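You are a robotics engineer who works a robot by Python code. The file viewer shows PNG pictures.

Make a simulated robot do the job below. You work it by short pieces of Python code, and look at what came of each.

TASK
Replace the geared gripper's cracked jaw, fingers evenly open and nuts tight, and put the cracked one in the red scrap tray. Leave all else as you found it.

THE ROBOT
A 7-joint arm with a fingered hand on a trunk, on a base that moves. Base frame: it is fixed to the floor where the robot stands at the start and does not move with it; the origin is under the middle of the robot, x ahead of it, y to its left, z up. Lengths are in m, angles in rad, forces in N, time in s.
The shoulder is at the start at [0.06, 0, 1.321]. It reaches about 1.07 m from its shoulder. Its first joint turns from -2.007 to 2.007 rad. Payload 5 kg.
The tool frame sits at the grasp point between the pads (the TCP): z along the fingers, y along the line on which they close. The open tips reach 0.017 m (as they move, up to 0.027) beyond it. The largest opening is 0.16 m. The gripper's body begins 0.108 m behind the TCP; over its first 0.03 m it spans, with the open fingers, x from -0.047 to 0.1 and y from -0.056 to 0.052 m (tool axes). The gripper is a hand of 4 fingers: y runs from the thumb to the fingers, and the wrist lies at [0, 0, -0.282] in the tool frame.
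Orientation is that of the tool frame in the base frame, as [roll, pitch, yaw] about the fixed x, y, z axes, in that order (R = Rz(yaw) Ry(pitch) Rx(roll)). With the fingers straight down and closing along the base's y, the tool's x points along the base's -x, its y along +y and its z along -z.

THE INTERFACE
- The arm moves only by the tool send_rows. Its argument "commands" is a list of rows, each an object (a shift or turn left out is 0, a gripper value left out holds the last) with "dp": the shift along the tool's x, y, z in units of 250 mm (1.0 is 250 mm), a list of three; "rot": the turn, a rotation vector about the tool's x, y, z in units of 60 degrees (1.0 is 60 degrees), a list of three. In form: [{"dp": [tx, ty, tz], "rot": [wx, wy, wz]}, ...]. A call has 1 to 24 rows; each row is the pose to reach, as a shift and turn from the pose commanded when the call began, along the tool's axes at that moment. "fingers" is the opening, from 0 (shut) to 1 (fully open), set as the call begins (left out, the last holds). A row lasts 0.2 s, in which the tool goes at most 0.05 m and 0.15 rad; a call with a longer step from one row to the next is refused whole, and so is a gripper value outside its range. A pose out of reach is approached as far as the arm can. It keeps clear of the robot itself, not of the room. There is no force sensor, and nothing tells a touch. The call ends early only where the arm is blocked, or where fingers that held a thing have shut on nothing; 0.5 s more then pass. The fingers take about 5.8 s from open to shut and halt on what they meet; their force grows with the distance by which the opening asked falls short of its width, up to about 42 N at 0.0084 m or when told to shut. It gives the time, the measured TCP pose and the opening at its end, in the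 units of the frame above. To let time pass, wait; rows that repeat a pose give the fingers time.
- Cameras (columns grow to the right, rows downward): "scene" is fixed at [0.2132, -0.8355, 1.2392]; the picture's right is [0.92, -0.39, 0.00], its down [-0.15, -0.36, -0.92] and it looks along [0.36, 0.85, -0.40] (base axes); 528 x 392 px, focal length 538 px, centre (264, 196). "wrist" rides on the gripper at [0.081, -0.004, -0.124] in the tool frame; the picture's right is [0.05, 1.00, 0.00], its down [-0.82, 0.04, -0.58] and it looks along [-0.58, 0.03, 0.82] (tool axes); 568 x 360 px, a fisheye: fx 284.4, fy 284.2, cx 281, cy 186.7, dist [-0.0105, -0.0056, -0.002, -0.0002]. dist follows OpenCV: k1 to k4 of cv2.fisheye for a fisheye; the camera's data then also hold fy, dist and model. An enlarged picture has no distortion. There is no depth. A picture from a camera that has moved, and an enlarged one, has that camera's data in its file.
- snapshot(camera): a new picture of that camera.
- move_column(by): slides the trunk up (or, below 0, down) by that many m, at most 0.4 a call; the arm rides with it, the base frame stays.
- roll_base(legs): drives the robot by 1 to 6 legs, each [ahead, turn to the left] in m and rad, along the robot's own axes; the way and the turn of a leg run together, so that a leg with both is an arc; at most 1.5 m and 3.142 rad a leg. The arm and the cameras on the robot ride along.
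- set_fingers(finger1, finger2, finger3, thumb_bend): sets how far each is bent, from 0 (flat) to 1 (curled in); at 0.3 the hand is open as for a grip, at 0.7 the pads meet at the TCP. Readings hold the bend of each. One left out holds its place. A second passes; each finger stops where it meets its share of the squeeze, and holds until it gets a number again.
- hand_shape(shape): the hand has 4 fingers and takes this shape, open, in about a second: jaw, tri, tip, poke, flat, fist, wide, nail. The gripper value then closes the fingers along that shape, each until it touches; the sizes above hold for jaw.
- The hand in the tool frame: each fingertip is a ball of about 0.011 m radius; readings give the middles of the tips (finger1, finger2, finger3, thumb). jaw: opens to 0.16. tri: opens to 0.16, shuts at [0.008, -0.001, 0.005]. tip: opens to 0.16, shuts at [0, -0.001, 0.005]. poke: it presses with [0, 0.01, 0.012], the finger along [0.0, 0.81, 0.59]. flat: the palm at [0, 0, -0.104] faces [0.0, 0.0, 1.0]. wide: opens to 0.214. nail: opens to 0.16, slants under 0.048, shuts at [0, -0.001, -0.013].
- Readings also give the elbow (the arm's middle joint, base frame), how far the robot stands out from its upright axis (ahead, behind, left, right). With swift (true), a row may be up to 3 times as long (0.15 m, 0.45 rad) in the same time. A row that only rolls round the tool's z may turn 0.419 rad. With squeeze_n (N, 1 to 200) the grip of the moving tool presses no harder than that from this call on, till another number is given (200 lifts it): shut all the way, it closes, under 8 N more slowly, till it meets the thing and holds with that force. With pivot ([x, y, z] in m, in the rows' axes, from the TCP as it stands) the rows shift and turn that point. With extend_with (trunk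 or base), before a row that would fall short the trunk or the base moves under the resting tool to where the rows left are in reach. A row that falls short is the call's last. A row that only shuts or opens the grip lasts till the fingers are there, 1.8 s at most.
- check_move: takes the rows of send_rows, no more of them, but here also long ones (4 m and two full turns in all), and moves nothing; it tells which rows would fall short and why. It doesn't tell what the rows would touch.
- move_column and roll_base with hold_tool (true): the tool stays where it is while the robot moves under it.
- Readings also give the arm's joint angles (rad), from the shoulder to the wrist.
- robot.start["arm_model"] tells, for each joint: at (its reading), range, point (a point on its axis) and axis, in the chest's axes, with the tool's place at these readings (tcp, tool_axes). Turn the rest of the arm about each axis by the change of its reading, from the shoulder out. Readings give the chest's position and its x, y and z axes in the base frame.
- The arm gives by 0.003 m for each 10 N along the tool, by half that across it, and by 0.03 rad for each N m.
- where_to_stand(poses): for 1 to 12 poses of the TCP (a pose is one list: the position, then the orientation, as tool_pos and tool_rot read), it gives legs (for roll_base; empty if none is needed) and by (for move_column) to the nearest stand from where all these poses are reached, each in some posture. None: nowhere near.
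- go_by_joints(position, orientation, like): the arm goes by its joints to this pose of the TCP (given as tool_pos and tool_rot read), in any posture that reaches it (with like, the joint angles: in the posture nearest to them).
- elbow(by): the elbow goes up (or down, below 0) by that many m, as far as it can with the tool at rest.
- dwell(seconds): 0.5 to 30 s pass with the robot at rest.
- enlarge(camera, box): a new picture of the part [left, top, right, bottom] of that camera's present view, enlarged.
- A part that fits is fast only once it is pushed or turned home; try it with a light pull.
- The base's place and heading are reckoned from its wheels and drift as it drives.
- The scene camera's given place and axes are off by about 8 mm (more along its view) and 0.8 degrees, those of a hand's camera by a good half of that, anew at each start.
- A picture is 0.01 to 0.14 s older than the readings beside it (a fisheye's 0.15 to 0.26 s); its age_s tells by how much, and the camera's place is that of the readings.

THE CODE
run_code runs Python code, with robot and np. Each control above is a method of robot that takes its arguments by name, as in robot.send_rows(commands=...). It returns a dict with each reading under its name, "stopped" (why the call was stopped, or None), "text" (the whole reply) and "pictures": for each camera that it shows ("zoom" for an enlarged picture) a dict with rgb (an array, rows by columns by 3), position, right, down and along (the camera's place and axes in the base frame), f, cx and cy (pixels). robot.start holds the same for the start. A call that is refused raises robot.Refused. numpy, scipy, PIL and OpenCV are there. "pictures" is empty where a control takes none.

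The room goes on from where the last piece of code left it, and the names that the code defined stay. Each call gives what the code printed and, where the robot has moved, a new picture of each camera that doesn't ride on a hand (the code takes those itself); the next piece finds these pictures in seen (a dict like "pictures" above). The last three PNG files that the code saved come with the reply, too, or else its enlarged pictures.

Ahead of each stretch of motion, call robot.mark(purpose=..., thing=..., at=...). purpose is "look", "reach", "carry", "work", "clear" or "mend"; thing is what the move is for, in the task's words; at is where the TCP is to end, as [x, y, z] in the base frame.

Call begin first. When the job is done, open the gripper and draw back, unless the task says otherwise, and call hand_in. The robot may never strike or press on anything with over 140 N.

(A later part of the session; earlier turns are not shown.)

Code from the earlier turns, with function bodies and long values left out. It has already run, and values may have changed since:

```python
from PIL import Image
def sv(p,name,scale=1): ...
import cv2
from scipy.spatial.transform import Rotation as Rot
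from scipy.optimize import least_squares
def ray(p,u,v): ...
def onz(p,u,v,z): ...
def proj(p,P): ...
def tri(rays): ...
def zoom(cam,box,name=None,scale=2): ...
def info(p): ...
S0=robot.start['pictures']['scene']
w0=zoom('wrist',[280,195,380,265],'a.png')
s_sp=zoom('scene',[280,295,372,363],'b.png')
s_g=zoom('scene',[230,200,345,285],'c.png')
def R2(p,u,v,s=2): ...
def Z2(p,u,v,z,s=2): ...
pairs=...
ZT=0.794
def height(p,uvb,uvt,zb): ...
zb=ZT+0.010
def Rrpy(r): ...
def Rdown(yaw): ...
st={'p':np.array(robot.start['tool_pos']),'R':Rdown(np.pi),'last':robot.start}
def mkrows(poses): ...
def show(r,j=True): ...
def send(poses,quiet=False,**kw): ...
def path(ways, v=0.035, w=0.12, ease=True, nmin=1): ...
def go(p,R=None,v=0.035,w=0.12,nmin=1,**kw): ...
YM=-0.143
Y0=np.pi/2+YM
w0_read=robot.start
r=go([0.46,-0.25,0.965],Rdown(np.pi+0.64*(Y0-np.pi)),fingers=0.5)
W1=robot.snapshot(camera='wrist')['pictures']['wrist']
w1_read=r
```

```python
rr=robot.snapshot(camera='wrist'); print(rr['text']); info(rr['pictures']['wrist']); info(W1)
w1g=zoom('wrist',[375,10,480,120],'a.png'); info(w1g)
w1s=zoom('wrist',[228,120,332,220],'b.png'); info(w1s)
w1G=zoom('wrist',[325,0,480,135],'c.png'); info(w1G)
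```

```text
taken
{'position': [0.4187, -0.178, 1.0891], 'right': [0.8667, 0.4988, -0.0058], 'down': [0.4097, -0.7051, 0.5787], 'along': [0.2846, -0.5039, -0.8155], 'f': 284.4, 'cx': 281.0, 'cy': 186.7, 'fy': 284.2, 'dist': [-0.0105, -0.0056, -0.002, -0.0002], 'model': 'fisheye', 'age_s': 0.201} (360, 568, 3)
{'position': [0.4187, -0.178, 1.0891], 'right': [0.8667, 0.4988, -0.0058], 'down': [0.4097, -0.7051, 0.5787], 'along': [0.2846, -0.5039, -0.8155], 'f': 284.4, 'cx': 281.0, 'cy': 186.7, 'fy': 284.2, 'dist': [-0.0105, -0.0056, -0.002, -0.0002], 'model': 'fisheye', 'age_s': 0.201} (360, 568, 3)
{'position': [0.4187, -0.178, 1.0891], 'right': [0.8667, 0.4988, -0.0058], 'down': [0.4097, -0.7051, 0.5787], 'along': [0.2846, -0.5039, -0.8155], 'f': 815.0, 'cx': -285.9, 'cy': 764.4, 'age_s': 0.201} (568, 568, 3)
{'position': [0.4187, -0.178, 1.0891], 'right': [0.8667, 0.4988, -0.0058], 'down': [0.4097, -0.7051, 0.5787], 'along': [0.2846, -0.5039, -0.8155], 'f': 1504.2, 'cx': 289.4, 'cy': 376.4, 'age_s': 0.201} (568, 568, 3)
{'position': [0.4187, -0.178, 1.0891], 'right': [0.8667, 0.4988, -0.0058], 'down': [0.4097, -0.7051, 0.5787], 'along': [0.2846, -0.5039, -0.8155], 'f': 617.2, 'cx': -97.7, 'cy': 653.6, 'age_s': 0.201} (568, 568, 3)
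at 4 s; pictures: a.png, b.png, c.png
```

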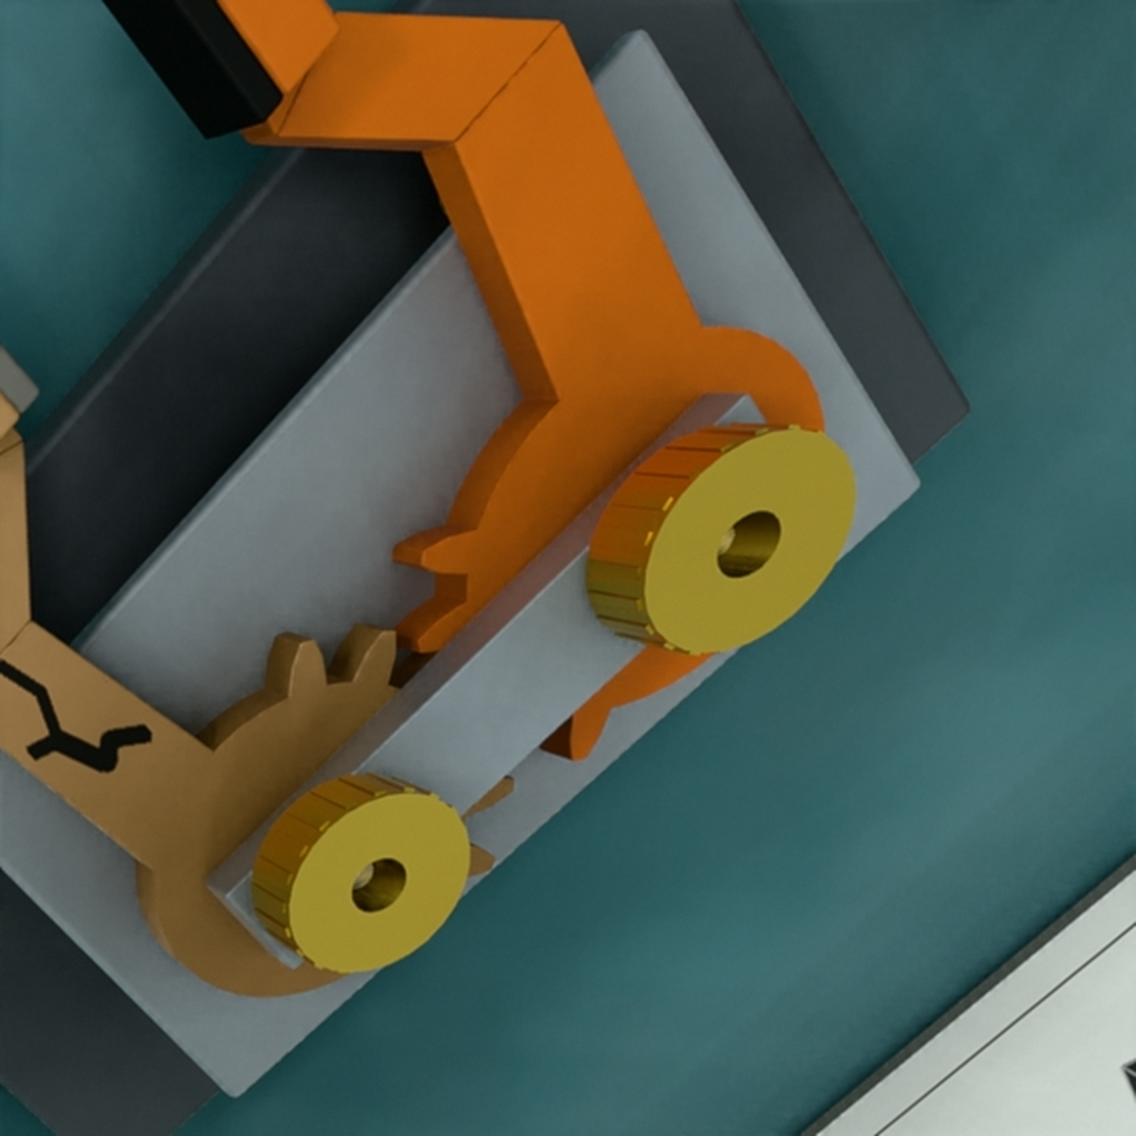

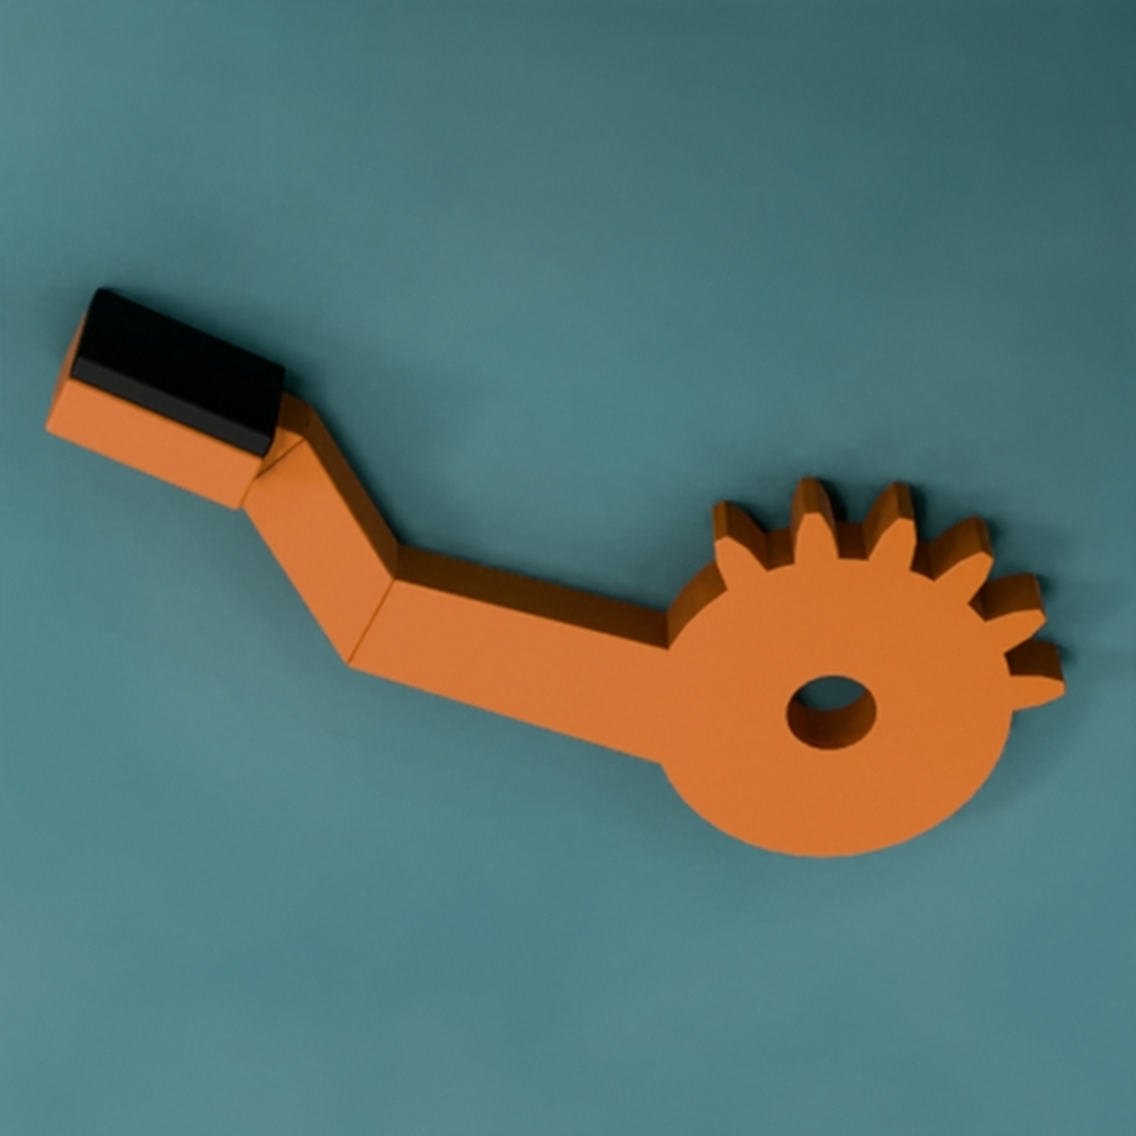

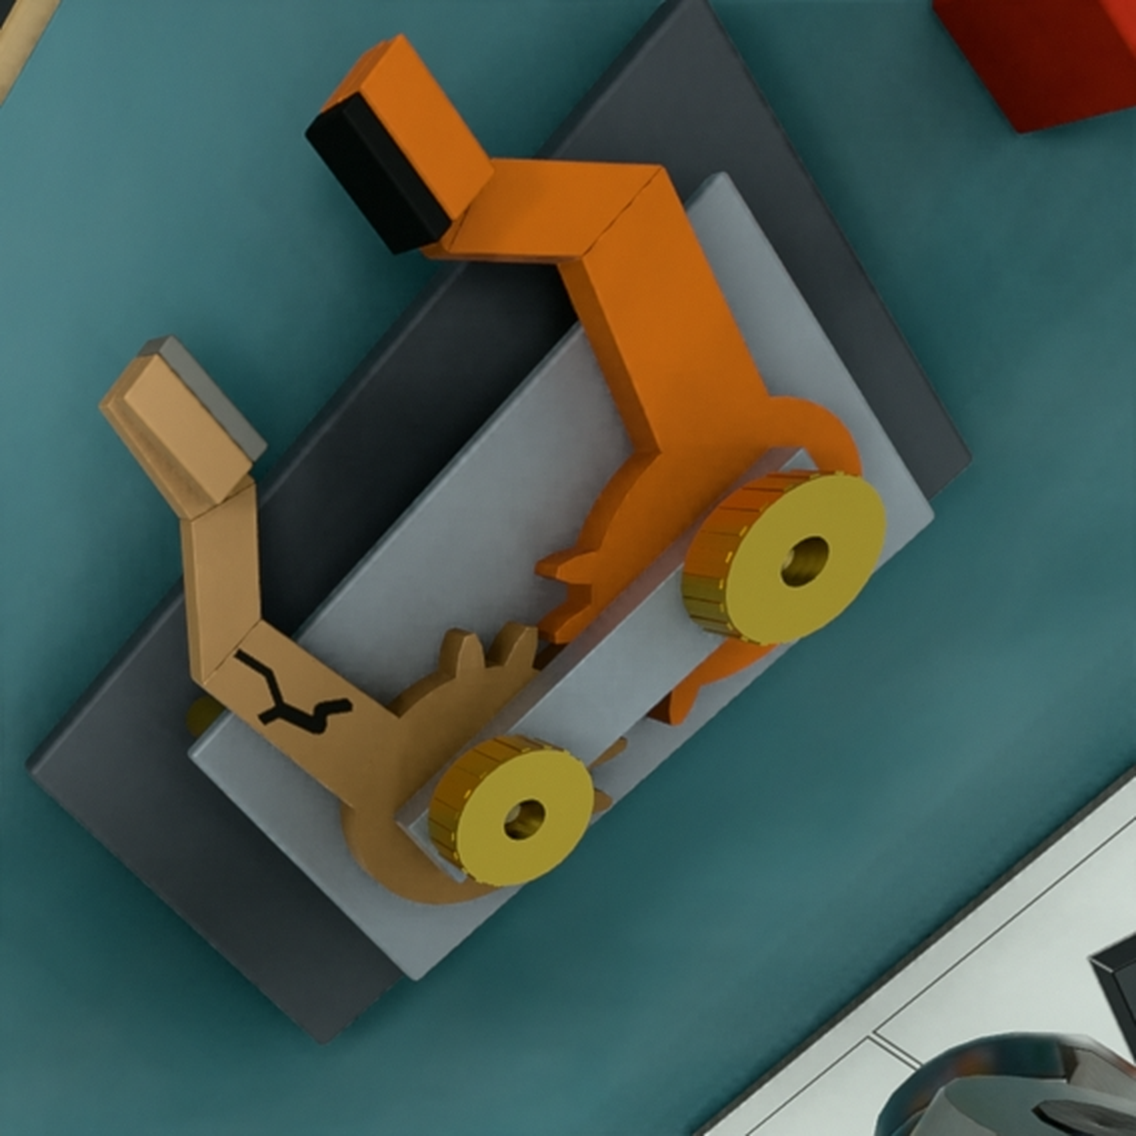

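```python
print(tri([R2(w1g,379,885),R2(s_g,653,225)]),tri([R2(w1g,749,544),R2(s_g,569,110)]))
r=go([0.563,-0.157,0.915],Rdown(Y0),fingers=0.25); w2_read=r
W2=robot.snapshot(camera='wrist')['pictures']['wrist']; sv(W2,'a.png',2)
print(r['text'])
```

```text
(array([ 0.55600884, -0.16439823,  0.86574958]), [0.002983422627072109, 0.002983422627071998]) (array([ 0.56369979, -0.11554594,  0.86492523]), [0.0029262851905382204, 0.0029262851905382287])
t 5.8 pos [0.5643, -0.1571, 0.9157] rot [-3.138, -0.003, 1.426] gap 0.0393 stop None cmd [ 0.563 -0.157  0.915]
  tips [[0.0303, 0.1235, -0.0132], [0.0004, 0.0298, 0.0069], [-0.0295, 0.1241, -0.0144], [0.0007, -0.0317, 0.0034]] 
  q [0.157, 0.894, -0.176, 1.813, 0.18, 0.538, -0.546]
time: 5.8
tool_pos: [0.5643, -0.1571, 0.9157]
tool_rot: [-3.138, -0.003, 1.426]
finger_gap: 0.0393
shape: tip
bend: [0.02, 0.6, 0.02, 0.6]
fingertips: [[0.0303, 0.1235, -0.0132], [0.0004, 0.0298, 0.0069], [-0.0295, 0.1241, -0.0144], [0.0007, -0.0317, 0.0034]]
joint angles: [0.157, 0.894, -0.176, 1.813, 0.18, 0.538, -0.546]
elbow: [0.3822, -0.0566, 1.5323]
joints allow a turn about the tool's z of: [4.538, -3.316]
trunk travel left (down, up): [-0.93, 0.06]
robot x, y, heading: [0.0054, -0.0001, -0.001]
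stands out: [0.708, 0.302, 0.345, 0.345]
chest position: [-0.0002, -0.0001, 1.3209]
chest axes: [[1.0, 0.0, 0.0], [0.0, 1.0, 0.0002], [0.0, -0.0002, 1.0]]
at 6 s; pictures: scene, a.png
```

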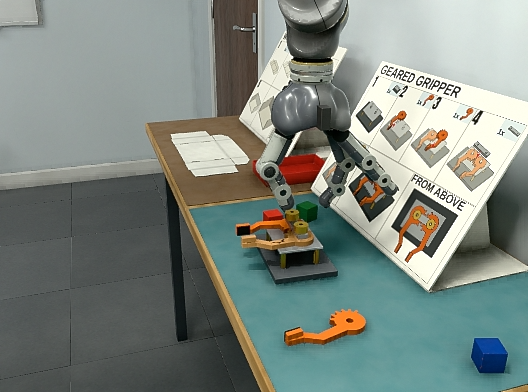

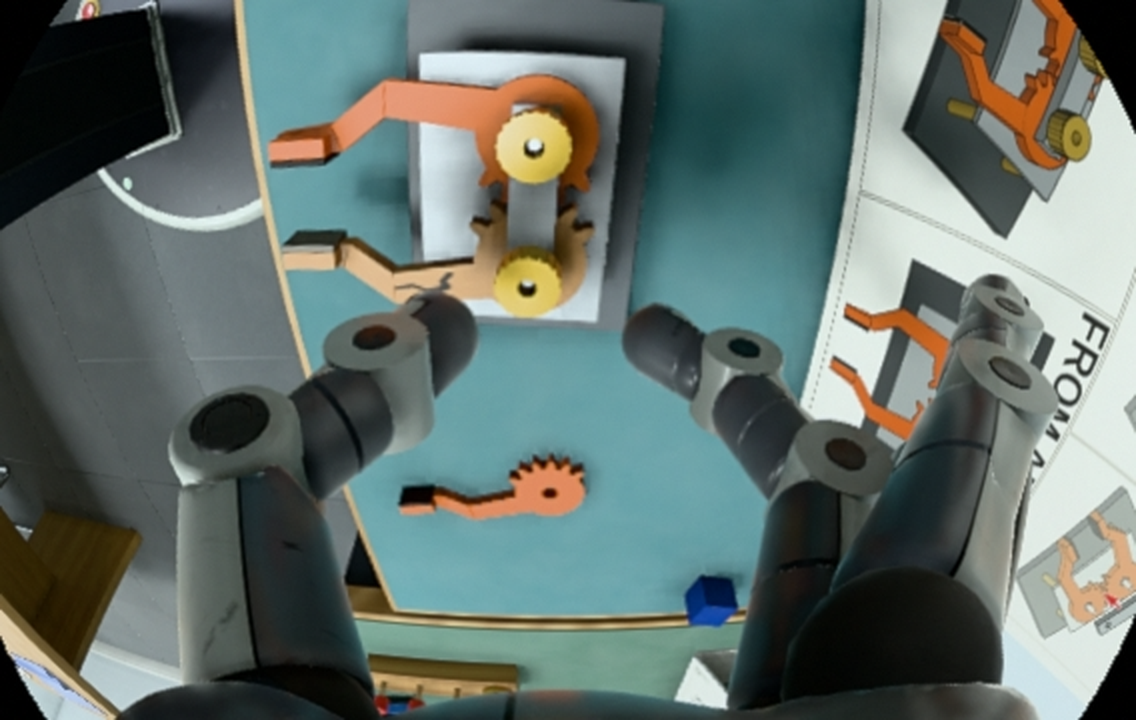

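```python
w2g=zoom('wrist',[195,20,335,170],'a.png'); info(w2g)
w2s=zoom('wrist',[195,200,300,290],'b.png'); info(w2s)
w2G=zoom('wrist',[130,10,335,175],'c.png'); info(w2G)
```

```text
{'position': [0.5718, -0.0754, 1.0401], 'right': [0.9957, -0.0927, -0.0034], 'down': [-0.074, -0.8154, 0.5742], 'along': [-0.0561, -0.5715, -0.8187], 'f': 892.6, 'cx': 345.8, 'cy': 620.2, 'age_s': 0.219} (568, 568, 3)
{'position': [0.5718, -0.0754, 1.0401], 'right': [0.9957, -0.0927, -0.0034], 'down': [-0.074, -0.8154, 0.5742], 'along': [-0.0561, -0.5715, -0.8187], 'f': 1426.7, 'cx': 468.0, 'cy': -31.1, 'age_s': 0.219} (568, 568, 3)
{'position': [0.5718, -0.0754, 1.0401], 'right': [0.9957, -0.0927, -0.0034], 'down': [-0.074, -0.8154, 0.5742], 'along': [-0.0561, -0.5715, -0.8187], 'f': 611.6, 'cx': 430.9, 'cy': 548.9, 'age_s': 0.219} (568, 568, 3)
at 6 s; pictures: a.png, b.png, c.png
```

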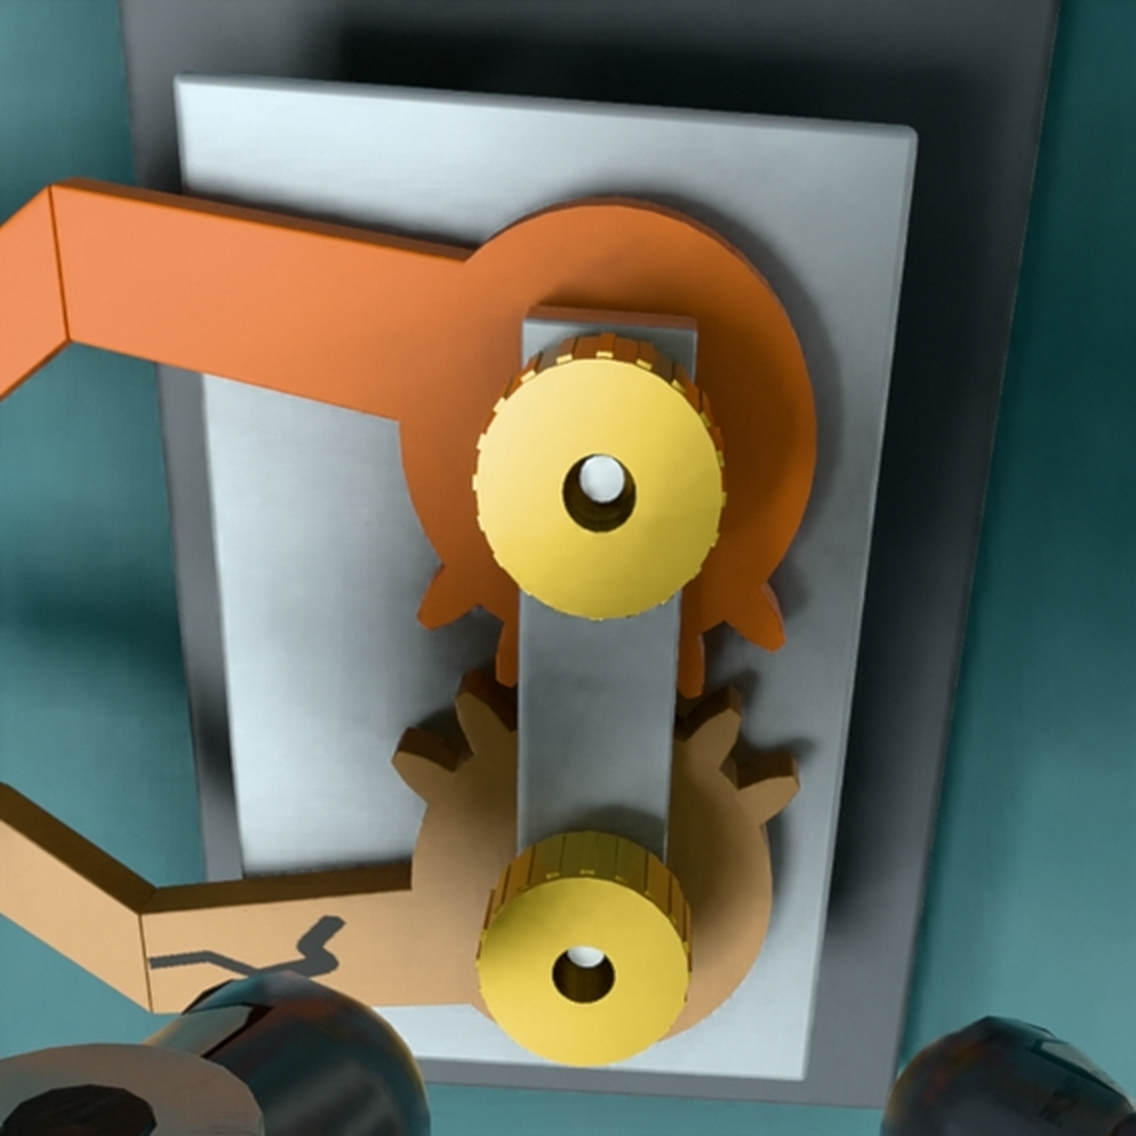

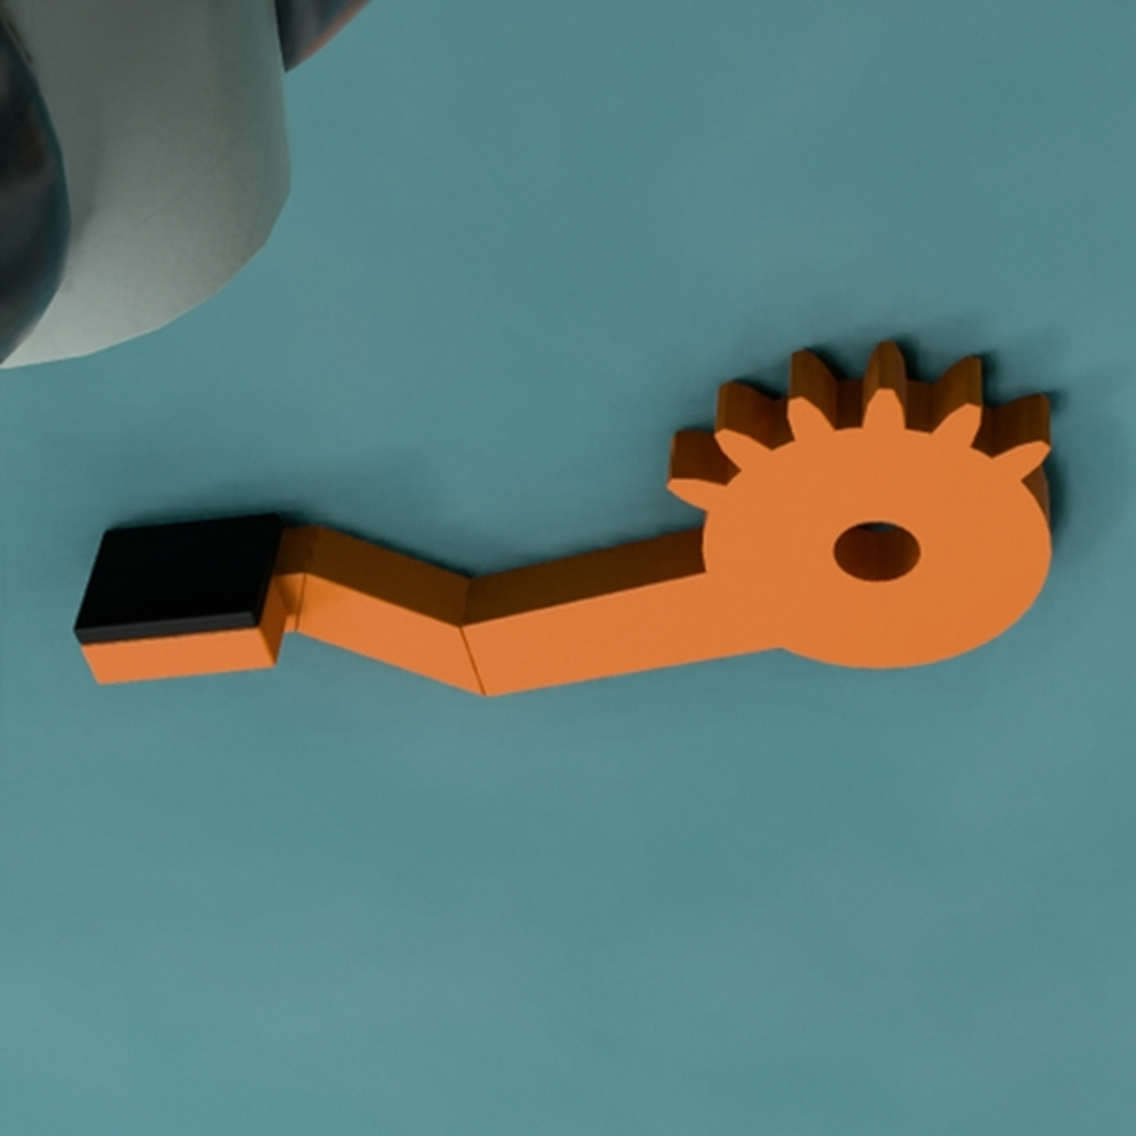

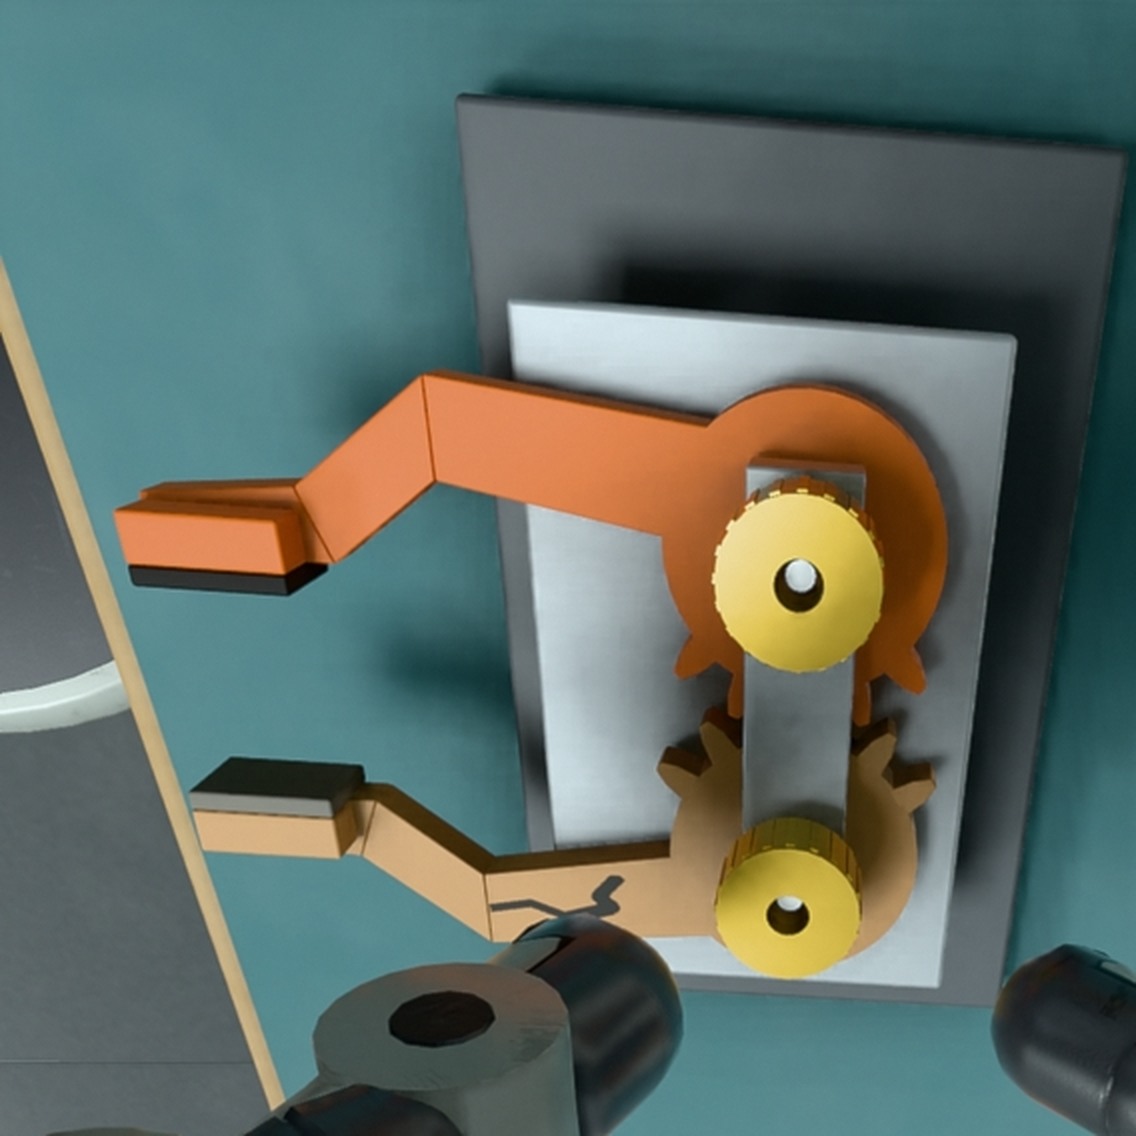

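```python
w2f=zoom('wrist',[160,110,400,250],'a.png'); info(w2f)
s2f=zoom('scene',[258,160,358,245],'b.png'); info(s2f)
```

```text
{'position': [0.5718, -0.0754, 1.0401], 'right': [0.9957, -0.0927, -0.0034], 'down': [-0.074, -0.8154, 0.5742], 'along': [-0.0561, -0.5715, -0.8187], 'f': 613.8, 'cx': 286.5, 'cy': 300.4, 'age_s': 0.219} (568, 568, 3)
{'position': [0.2132, -0.8355, 1.2392], 'right': [0.9214, -0.3886, 0.0], 'down': [-0.1538, -0.3646, -0.9184], 'along': [0.3568, 0.8462, -0.3957], 'f': 2483.5, 'cx': 61.1, 'cy': 166.0, 'age_s': 0.063} (392, 528, 3)
at 6 s; pictures: a.png, b.png
```

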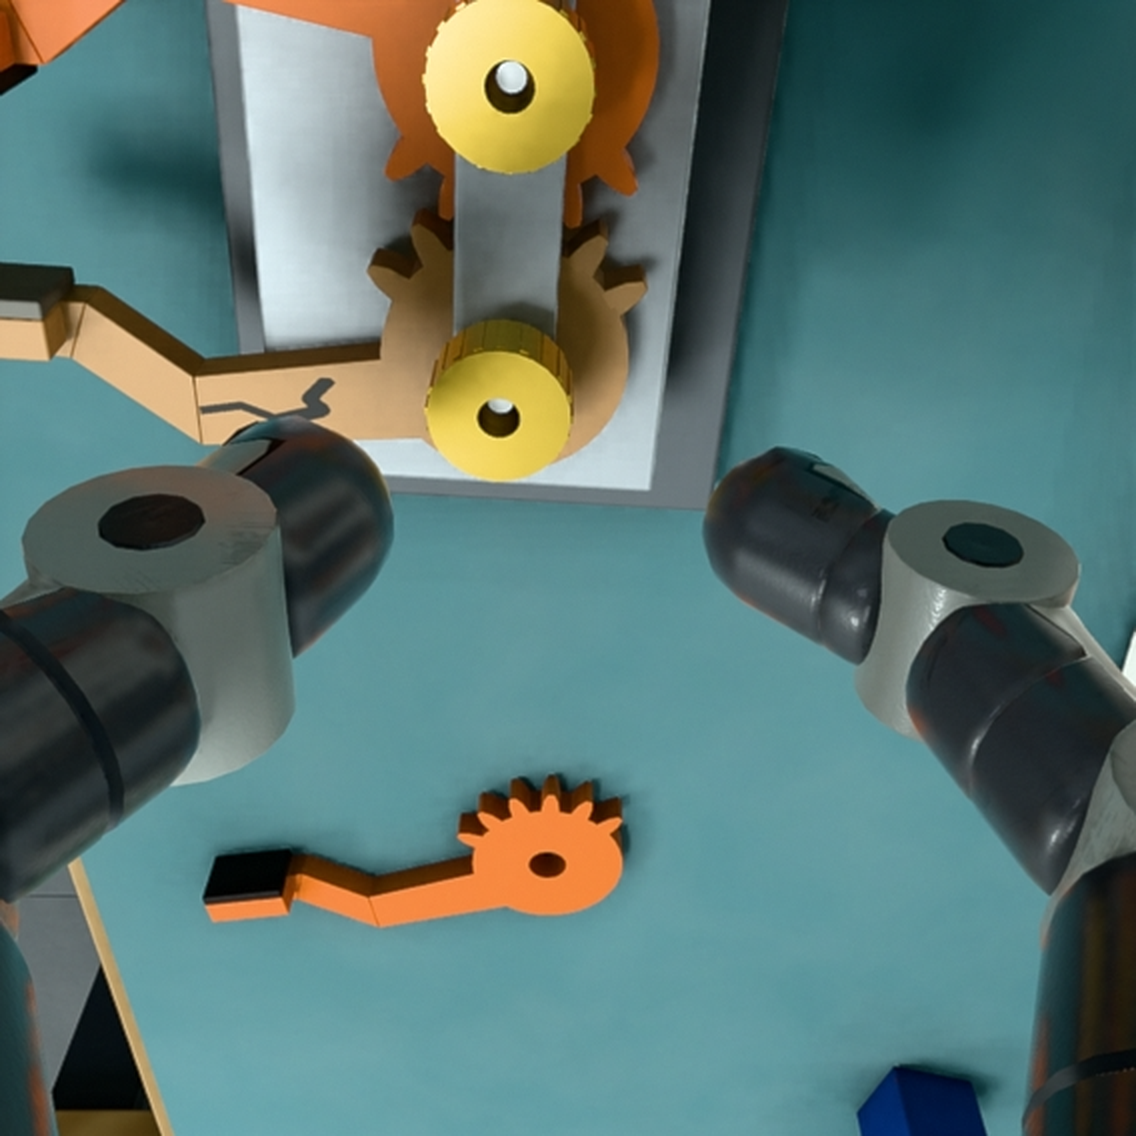

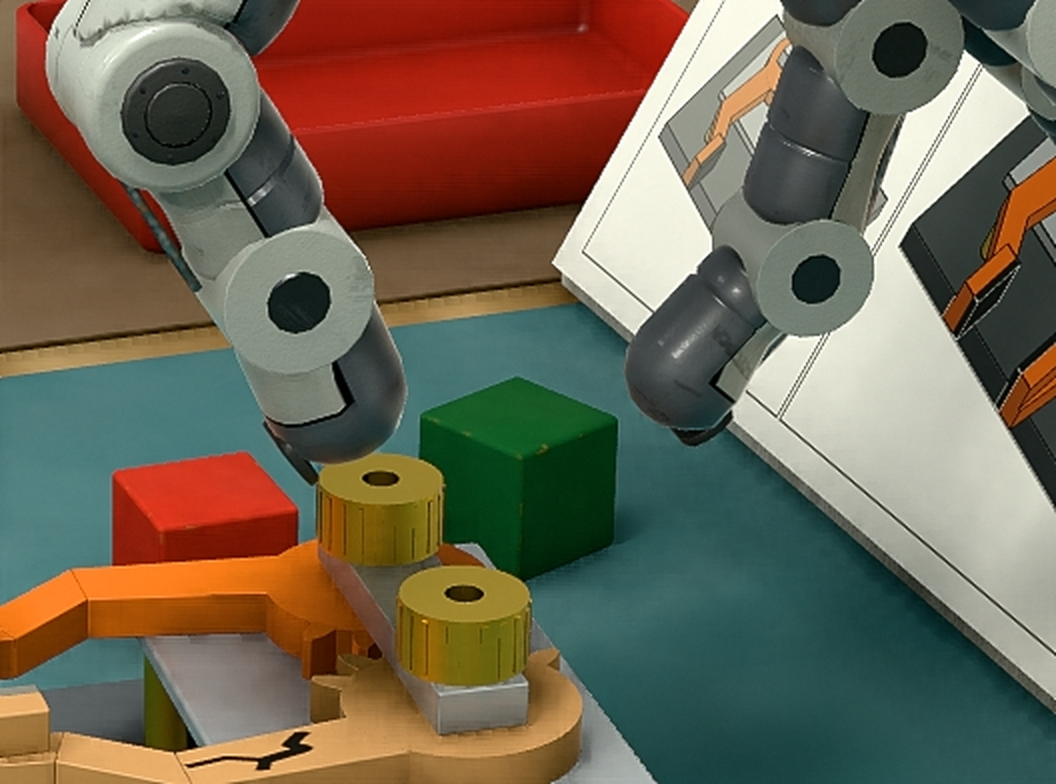

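```python
from scipy.ndimage import map_coordinates, gaussian_filter
def edges(p,uv,nrm,k=4,sig=0.8):
    im=gaussian_filter(p['rgb'].astype(float),(sig,sig,0))
    s=np.arange(-k,k+0.01,0.25)
    X=uv[:,None,:]+s[None,:,None]*nrm[:,None,:]
    V=np.stack([map_coordinates(im[...,c],[X[...,1],X[...,0]],order=3,mode='nearest') for c in range(3)],-1)
    G=np.linalg.norm(np.gradient(V,axis=1),axis=2)*4
    i=G.argmax(1); ok=(i>0)&(i<len(s)-1)
    return uv+s[i][:,None]*nrm,G.max(1)*ok
def draw(p,items,name,scale=2,box=None):
    im=np.array(Image.fromarray(p['rgb']).resize((p['rgb'].shape[1]*scale,p['rgb'].shape[0]*scale),Image.LANCZOS))
    for uv,col in items:
        for u,v in np.atleast_2d(uv):
            if abs(u)<1e4 and abs(v)<1e4: cv2.circle(im,(int(((u+.5)*scale-.5)*16),int(((v+.5)*scale-.5)*16)),16,col,-1,cv2.LINE_AA,4)
    if box: im=im[box[1]:box[3],box[0]:box[2]]
    Image.fromarray(im).save(name)
def ballcurve(p,u,v,a,ang):
    o,d=ray(p,u,v); e1=np.array(p['right'])-d*np.dot(d,p['right']); e1/=np.linalg.norm(e1); e2=np.cross(d,e1)
    return proj(p,o+d*np.cos(a)+np.sin(a)*(np.outer(np.cos(ang),e1)+np.outer(np.sin(ang),e2)))
def fitball(p,u,v,a,a0,a1,fix=False):
    ang=np.radians(np.linspace(a0,a1,40)); x=np.array([u,v,a*1000])
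    for k in (6,3,2):
        c=ballcurve(p,x[0],x[1],x[2]/1000,ang); n=c-x[:2]; n/=np.linalg.norm(n,axis=1)[:,None]
        e,g=edges(p,c,n,k)
        x=least_squares(lambda x:np.r_[(((ballcurve(p,x[0],x[1],x[2]/1000,ang)-e)*n).sum(1))[g>2],(x[2]-a*1000)*(100 if fix else 0)],x,loss='soft_l1',f_scale=0.3).x
    return x,e
bt,e1=fitball(w2f,295/2,517/2,0.012/0.153,-90,25); bf,e2=fitball(w2f,785/2,530/2,0.010/0.158,120,240)
A=np.linspace(0,2*np.pi,80)
draw(w2f,[(ballcurve(w2f,bt[0],bt[1],bt[2]/1e3,A),(255,0,0)),(ballcurve(w2f,bf[0],bf[1],bf[2]/1e3,A),(255,0,0)),(e1,(0,255,0)),(e2,(0,255,0))],'a.png',3,(250,500,1400,1050))
sbt,e1=fitball(s2f,334/2,390/2,0.012/0.81,-15,110); sbf,e2=fitball(s2f,685/2,371/2,0.010/0.835,70,215)
draw(s2f,[(ballcurve(s2f,sbt[0],sbt[1],sbt[2]/1e3,A),(255,0,0)),(ballcurve(s2f,sbf[0],sbf[1],sbf[2]/1e3,A),(255,0,0)),(e1,(0,255,0)),(e2,(0,255,0))],'b.png',4,(400,400,1800,1100))
print(bt,bf,sbt,sbf)
def tipsW(r): return np.array(r['tool_pos'])+np.array(r['fingertips'])@Rrpy(r['tool_rot']).T
T=tipsW(w2_read); print(proj(w2f,T[[3,1]]),proj(s2f,T[[3,1]]))
print(np.linalg.norm(T[[3,1]]-w2f['position'],axis=1)*[bt[2],bf[2]],np.linalg.norm(T[[3,1]]-s2f['position'],axis=1)*[sbt[2],sbf[2]])
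for rd,p in ((w0_read,w0),(w1_read,w1g),(w2_read,w2g)):
    R=Rrpy(rd['tool_rot']); print((R.T@(p['position']-np.array(rd['tool_pos']))).round(4),(np.array([p['right'],p['down'],p['along']])@R).round(4).tolist())
```

```text
[145.90935936 260.16465539  78.72968991] [390.73484483 265.11804968  62.82720012] [165.63149004 195.46220174  14.46492421] [344.22596453 183.40481348  12.64578478]
[[159.59529653 267.20816463]
 [406.32834616 271.53419085]] [[148.7436291  171.01768479]
 [323.83973156 163.2310707 ]]
[12.10677425  9.94902417] [11.89725646 10.64867097]
[ 0.0822 -0.0036 -0.1241] [[0.0515, 0.9987, -0.0009], [-0.8149, 0.0415, -0.5781], [-0.5774, 0.0306, 0.8159]]
[ 0.0813 -0.0042 -0.125 ] [[0.051, 0.9987, 0.0002], [-0.8148, 0.0417, -0.5781], [-0.5774, 0.0294, 0.8159]]
[ 0.0823 -0.0048 -0.1241] [[0.0519, 0.9987, -0.0], [-0.8158, 0.0424, -0.5768], [-0.5761, 0.0299, 0.8169]]
at 6 s; pictures: a.png, b.png
```

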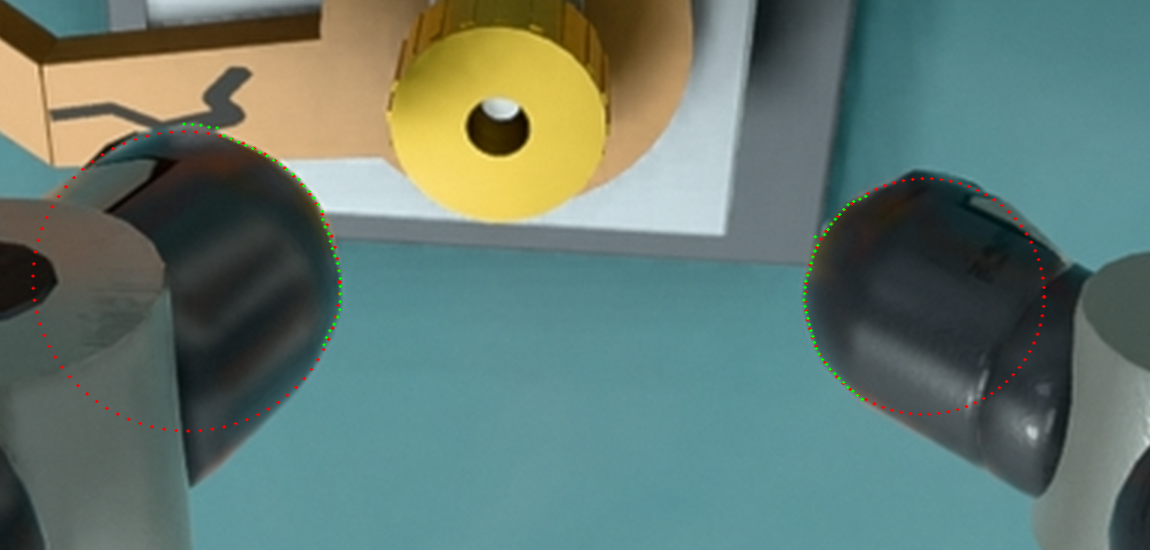

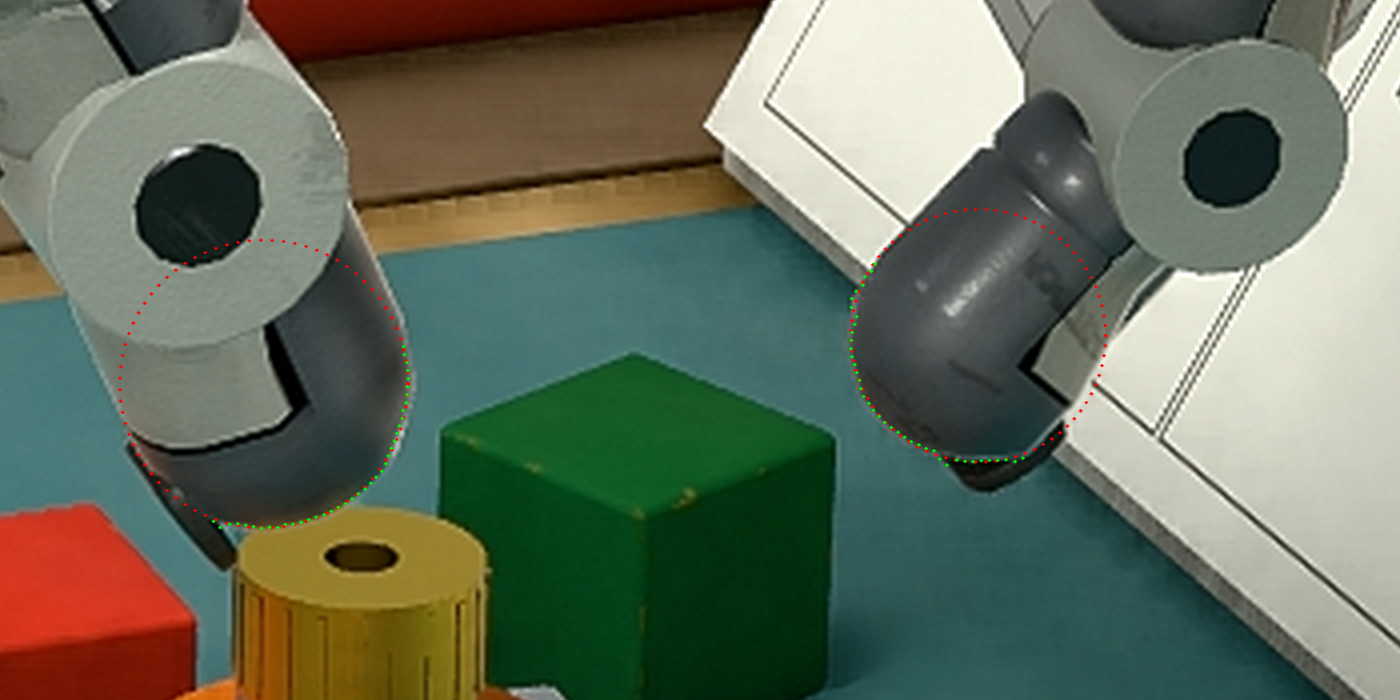

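```python
def h(uv,s=2): return (np.array(uv,float)+.5)/s-.5
OBS=[]  # (kind,pic,point,uv,sigma px)
def add(kind,p,d,sg=0.8):
    for k,uv in d.items(): OBS.append((kind,p,k,h(uv),sg))
add('w',w0,{k:v[0] for k,v in pairs.items()}); add('s',s_sp,{k:v[1] for k,v in pairs.items()})
add('w',w1s,{'hole':(831.5,712),'elb_o':(349,665),'elb_i':(396,578),'root_o':(662,764),'root_i':(668,649),'padtop_tip_o':(46,429),'padtop_base_o':(239,510)})
add('w',w2s,{'hole':(877,551),'elb_o':(486,696),'elb_i':(462,627),'root_o':(780,647),'root_i':(706,573),'padtop_tip_o':(99,685),'padtop_base_o':(275,666)})
add('w',w1g,{'nutA':(379,885),'nutB':(749,544),'g_elb_o':(560,22),'g_elb_i':(456,143),'g_root_i':(558,401),'g_root_o':(703,327),'c_root_i':(214,752),'c_elb_i':(31,621),'c_root_o':(153,868)})
add('w',w2g,{'nutA':(584,974),'nutB':(599,493),'g_elb_o':(50,186),'g_elb_i':(69,339),'g_root_i':(399,421),'g_root_o':(465,263),'c_root_i':(411,889),'c_elb_i':(141,914),'c_elb_o':(151,1012)})
add('w',w1G,{'c_elb_o':(203,685)})
add('s',s_g,{'nutA':(653,225),'nutB':(569,110.5),'g_elb_o':(262,201),'g_elb_i':(277,231),'g_root_i':(457,225),'c_root_o':(598,381),'c_elb_o':(385,420),'c_elb_i':(366,384)})
def camR(p): return np.array([p['right'],p['down'],p['along']]).T
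def corr(p,x):
    R=Rot.from_matrix(camR(p)).as_matrix(); q=dict(p); q['position']=np.array(p['position'])+R@x[:3]
    Rn=R@Rot.from_rotvec(x[3:6]).as_matrix(); q['right'],q['down'],q['along']=Rn.T; return q
MP=np.array([0.0815,-0.0041,-0.1243]); MR=Rot.from_matrix(np.array([[0.0514,0.9987,-0.0002],[-0.8152,0.0419,-0.5777],[-0.577,0.030,0.8162]]).T).as_matrix()
def toolof(p):
    R=Rot.from_matrix(camR(p)).as_matrix()@MR.T; return np.array(p['position'])-R@MP,R
for p in (w0,w1g,w2g):
    t,R=toolof(p); print(t.round(4),Rot.from_matrix(R).as_euler('xyz').round(4))
t2,Rt2=toolof(w2g)
OBS+= [('w',w2f,'th2',bt[:2],1.0),('w',w2f,'f2',bf[:2],1.0),('s',s2f,'th2',sbt[:2],1.0),('s',s2f,'f2',sbf[:2]+[-1,1],1.0)]
PRI={'th2':(t2+Rt2@[0,-0.0319,0.0038],0.0004),'f2':(t2+Rt2@[0,0.0298,0.0065],0.0004)}
LEV=[['hole','elb_o','elb_i','root_o','root_i'],['nutA','nutB'],['g_elb_o','g_elb_i','g_root_i','g_root_o','c_root_i','c_elb_i','c_root_o','c_elb_o']]
def BA(verbose=True):
    global XW,XS,PT
    names=sorted({o[2] for o in OBS}); P0=np.array([tri([ray(o[1],*o[3]) for o in OBS if o[2]==n])[0] if n not in PRI else PRI[n][0] for n in names])
    def res(x):
        P=dict(zip(names,x[12:].reshape(-1,3))); out=[]
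        for kind,p,n,uv,sg in OBS: out+=list((proj(corr(p,x[:6] if kind=='w' else x[6:12]),P[n])[0]-uv)/sg)
        out+=list(x[:3]/0.003)+list(x[3:6]/0.005)+list(x[6:9]/0.007)+list(x[9:12]/0.009)
        for n,(v,s) in PRI.items(): out+=list((P[n]-v)/s)
        for L in LEV:
            z=np.array([P[n][2] for n in L]); out+=list((z-z.mean())/0.0002)
        return np.array(out)
    s=least_squares(res,np.r_[np.zeros(12),P0.ravel()],loss='soft_l1',x_scale=0.001)
    XW,XS=s.x[:6],s.x[6:12]; PT=dict(zip(names,s.x[12:].reshape(-1,3)))
    sd=np.sqrt(np.diag(np.linalg.inv(s.jac.T@s.jac)))
    print('XW',XW.round(4),sd[:6].round(4),'\nXS',XS.round(4),sd[6:12].round(4),'rms',np.sqrt(np.mean(s.fun[:2*len(OBS)]**2)))
    if verbose:
        for i,n in enumerate(names): print(n,PT[n].round(4),sd[12+3*i:15+3*i].round(4),[ (o[0],s.fun[2*j:2*j+2].round(1).tolist()) for j,o in enumerate(OBS) if o[2]==n])
BA()
print(np.linalg.norm(PT['nutA']-PT['nutB']))
```

```text
[ 0.2762 -0.4195  0.9974] [3.1415e+00 5.0000e-04 3.1411e+00]
[ 0.4587 -0.2493  0.9649] [-3.1356e+00  1.5000e-03  2.0416e+00]
[ 0.5637 -0.1561  0.9155] [-3.1377 -0.0041  1.4264]
XW [ 0.0082  0.0014 -0.0102  0.0072 -0.0055  0.0155] [0.001  0.0008 0.0006 0.0025 0.002  0.0028] 
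XS [-0.0181 -0.0037 -0.0135  0.0069  0.0163  0.0102] [0.0031 0.0028 0.0023 0.0031 0.0041 0.0034] rms 1.5268924866099591
c_elb_i [ 0.5054 -0.1531  0.8513] [0.0009 0.0005 0.0005] [('w', [0.2, -0.2]), ('w', [0.2, 0.3]), ('s', [-0.2, 0.3])]
c_elb_o [ 0.503  -0.166   0.8513] [0.0009 0.0005 0.0005] [('w', [0.6, 0.5]), ('w', [-0.0, -0.8]), ('s', [-0.4, -0.0])]
c_root_i [ 0.5382 -0.1532  0.8514] [0.0009 0.0005 0.0005] [('w', [-0.4, 0.3]), ('w', [0.0, -0.6])]
c_root_o [ 0.5419 -0.1687  0.8513] [0.0009 0.0005 0.0005] [('w', [0.6, 0.5]), ('s', [-1.0, 0.9])]
elb_i [ 0.4922 -0.3371  0.8061] [0.0005 0.0005 0.0007] [('w', [-0.2, -0.2]), ('s', [-0.3, 0.4]), ('w', [1.2, -1.0]), ('w', [0.1, 5.6])]
elb_o [ 0.4926 -0.3501  0.806 ] [0.0005 0.0005 0.0007] [('w', [-0.1, -0.4]), ('s', [0.3, 0.0]), ('w', [0.5, -2.3]), ('w', [-0.0, 5.8])]
elb_o_bot [ 0.4929 -0.3501  0.7983] [0.0006 0.0006 0.0008] [('w', [-0.1, -0.6]), ('s', [0.2, -0.4])]
f2 [ 0.5989 -0.1599  0.9088] [0.0008 0.0005 0.0004] [('w', [-0.4, 0.9]), ('s', [-0.3, 0.2])]
g_elb_i [ 0.5158 -0.0918  0.8513] [0.001  0.0006 0.0005] [('w', [-0.4, 0.0]), ('w', [-0.1, -0.3]), ('s', [0.7, -0.2])]
g_elb_o [ 0.518  -0.0788  0.8512] [0.0011 0.0006 0.0005] [('w', [0.6, 0.7]), ('w', [-0.3, -0.0]), ('s', [-0.8, 0.0])]
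g_root_i [ 0.5469 -0.1028  0.8512] [0.001  0.0005 0.0005] [('w', [0.4, 0.9]), ('w', [-1.0, -0.2]), ('s', [0.3, -0.2])]
g_root_o [ 0.5562 -0.0894  0.8513] [0.001  0.0006 0.0005] [('w', [0.0, 2.5]), ('w', [-0.6, -0.8])]
hole [ 0.5452 -0.3286  0.806 ] [0.0005 0.0004 0.0007] [('w', [-0.0, 0.7]), ('s', [0.3, 0.6]), ('w', [1.0, -1.7]), ('w', [-0.7, 3.0])]
nutA [ 0.5593 -0.1561  0.8725] [0.0008 0.0005 0.0005] [('w', [-0.3, 1.2]), ('w', [-1.1, -1.8]), ('s', [1.6, -0.6])]
nutB [ 0.5678 -0.1073  0.8724] [0.0009 0.0006 0.0005] [('w', [-0.4, 2.2]), ('w', [-1.3, -2.1]), ('s', [2.2, -0.9])]
padtop_base_o [ 0.4711 -0.3326  0.8141] [0.0005 0.0006 0.0007] [('w', [-0.2, -1.1]), ('s', [0.7, -0.3]), ('w', [0.4, -3.5]), ('w', [-0.0, 5.8])]
padtop_tip_o [ 0.449  -0.3339  0.8145] [0.0006 0.0006 0.0007] [('w', [-0.5, -0.5]), ('s', [-1.3, -0.1]), ('w', [0.9, -0.7]), ('w', [0.8, 7.9])]
root_i [ 0.524  -0.3304  0.806 ] [0.0005 0.0004 0.0007] [('w', [-0.1, -0.4]), ('s', [0.1, 0.0]), ('w', [0.6, -1.2]), ('w', [0.1, 4.0])]
root_o [ 0.5313 -0.3447  0.8061] [0.0005 0.0004 0.0007] [('w', [-0.3, -0.5]), ('s', [-0.3, -0.1]), ('w', [0.2, -2.0]), ('w', [1.1, 4.3])]
th2 [ 0.5352 -0.1497  0.9118] [0.0009 0.0009 0.0004] [('w', [0.1, 1.6]), ('s', [-1.8, 0.8])]
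tip_bot_o [ 0.4494 -0.3346  0.7985] [0.0007 0.0007 0.0008] [('w', [-0.0, -0.2]), ('s', [0.1, -0.1])]
0.049515901954059825
at 6 s; pictures: none, as the robot has not moved
```

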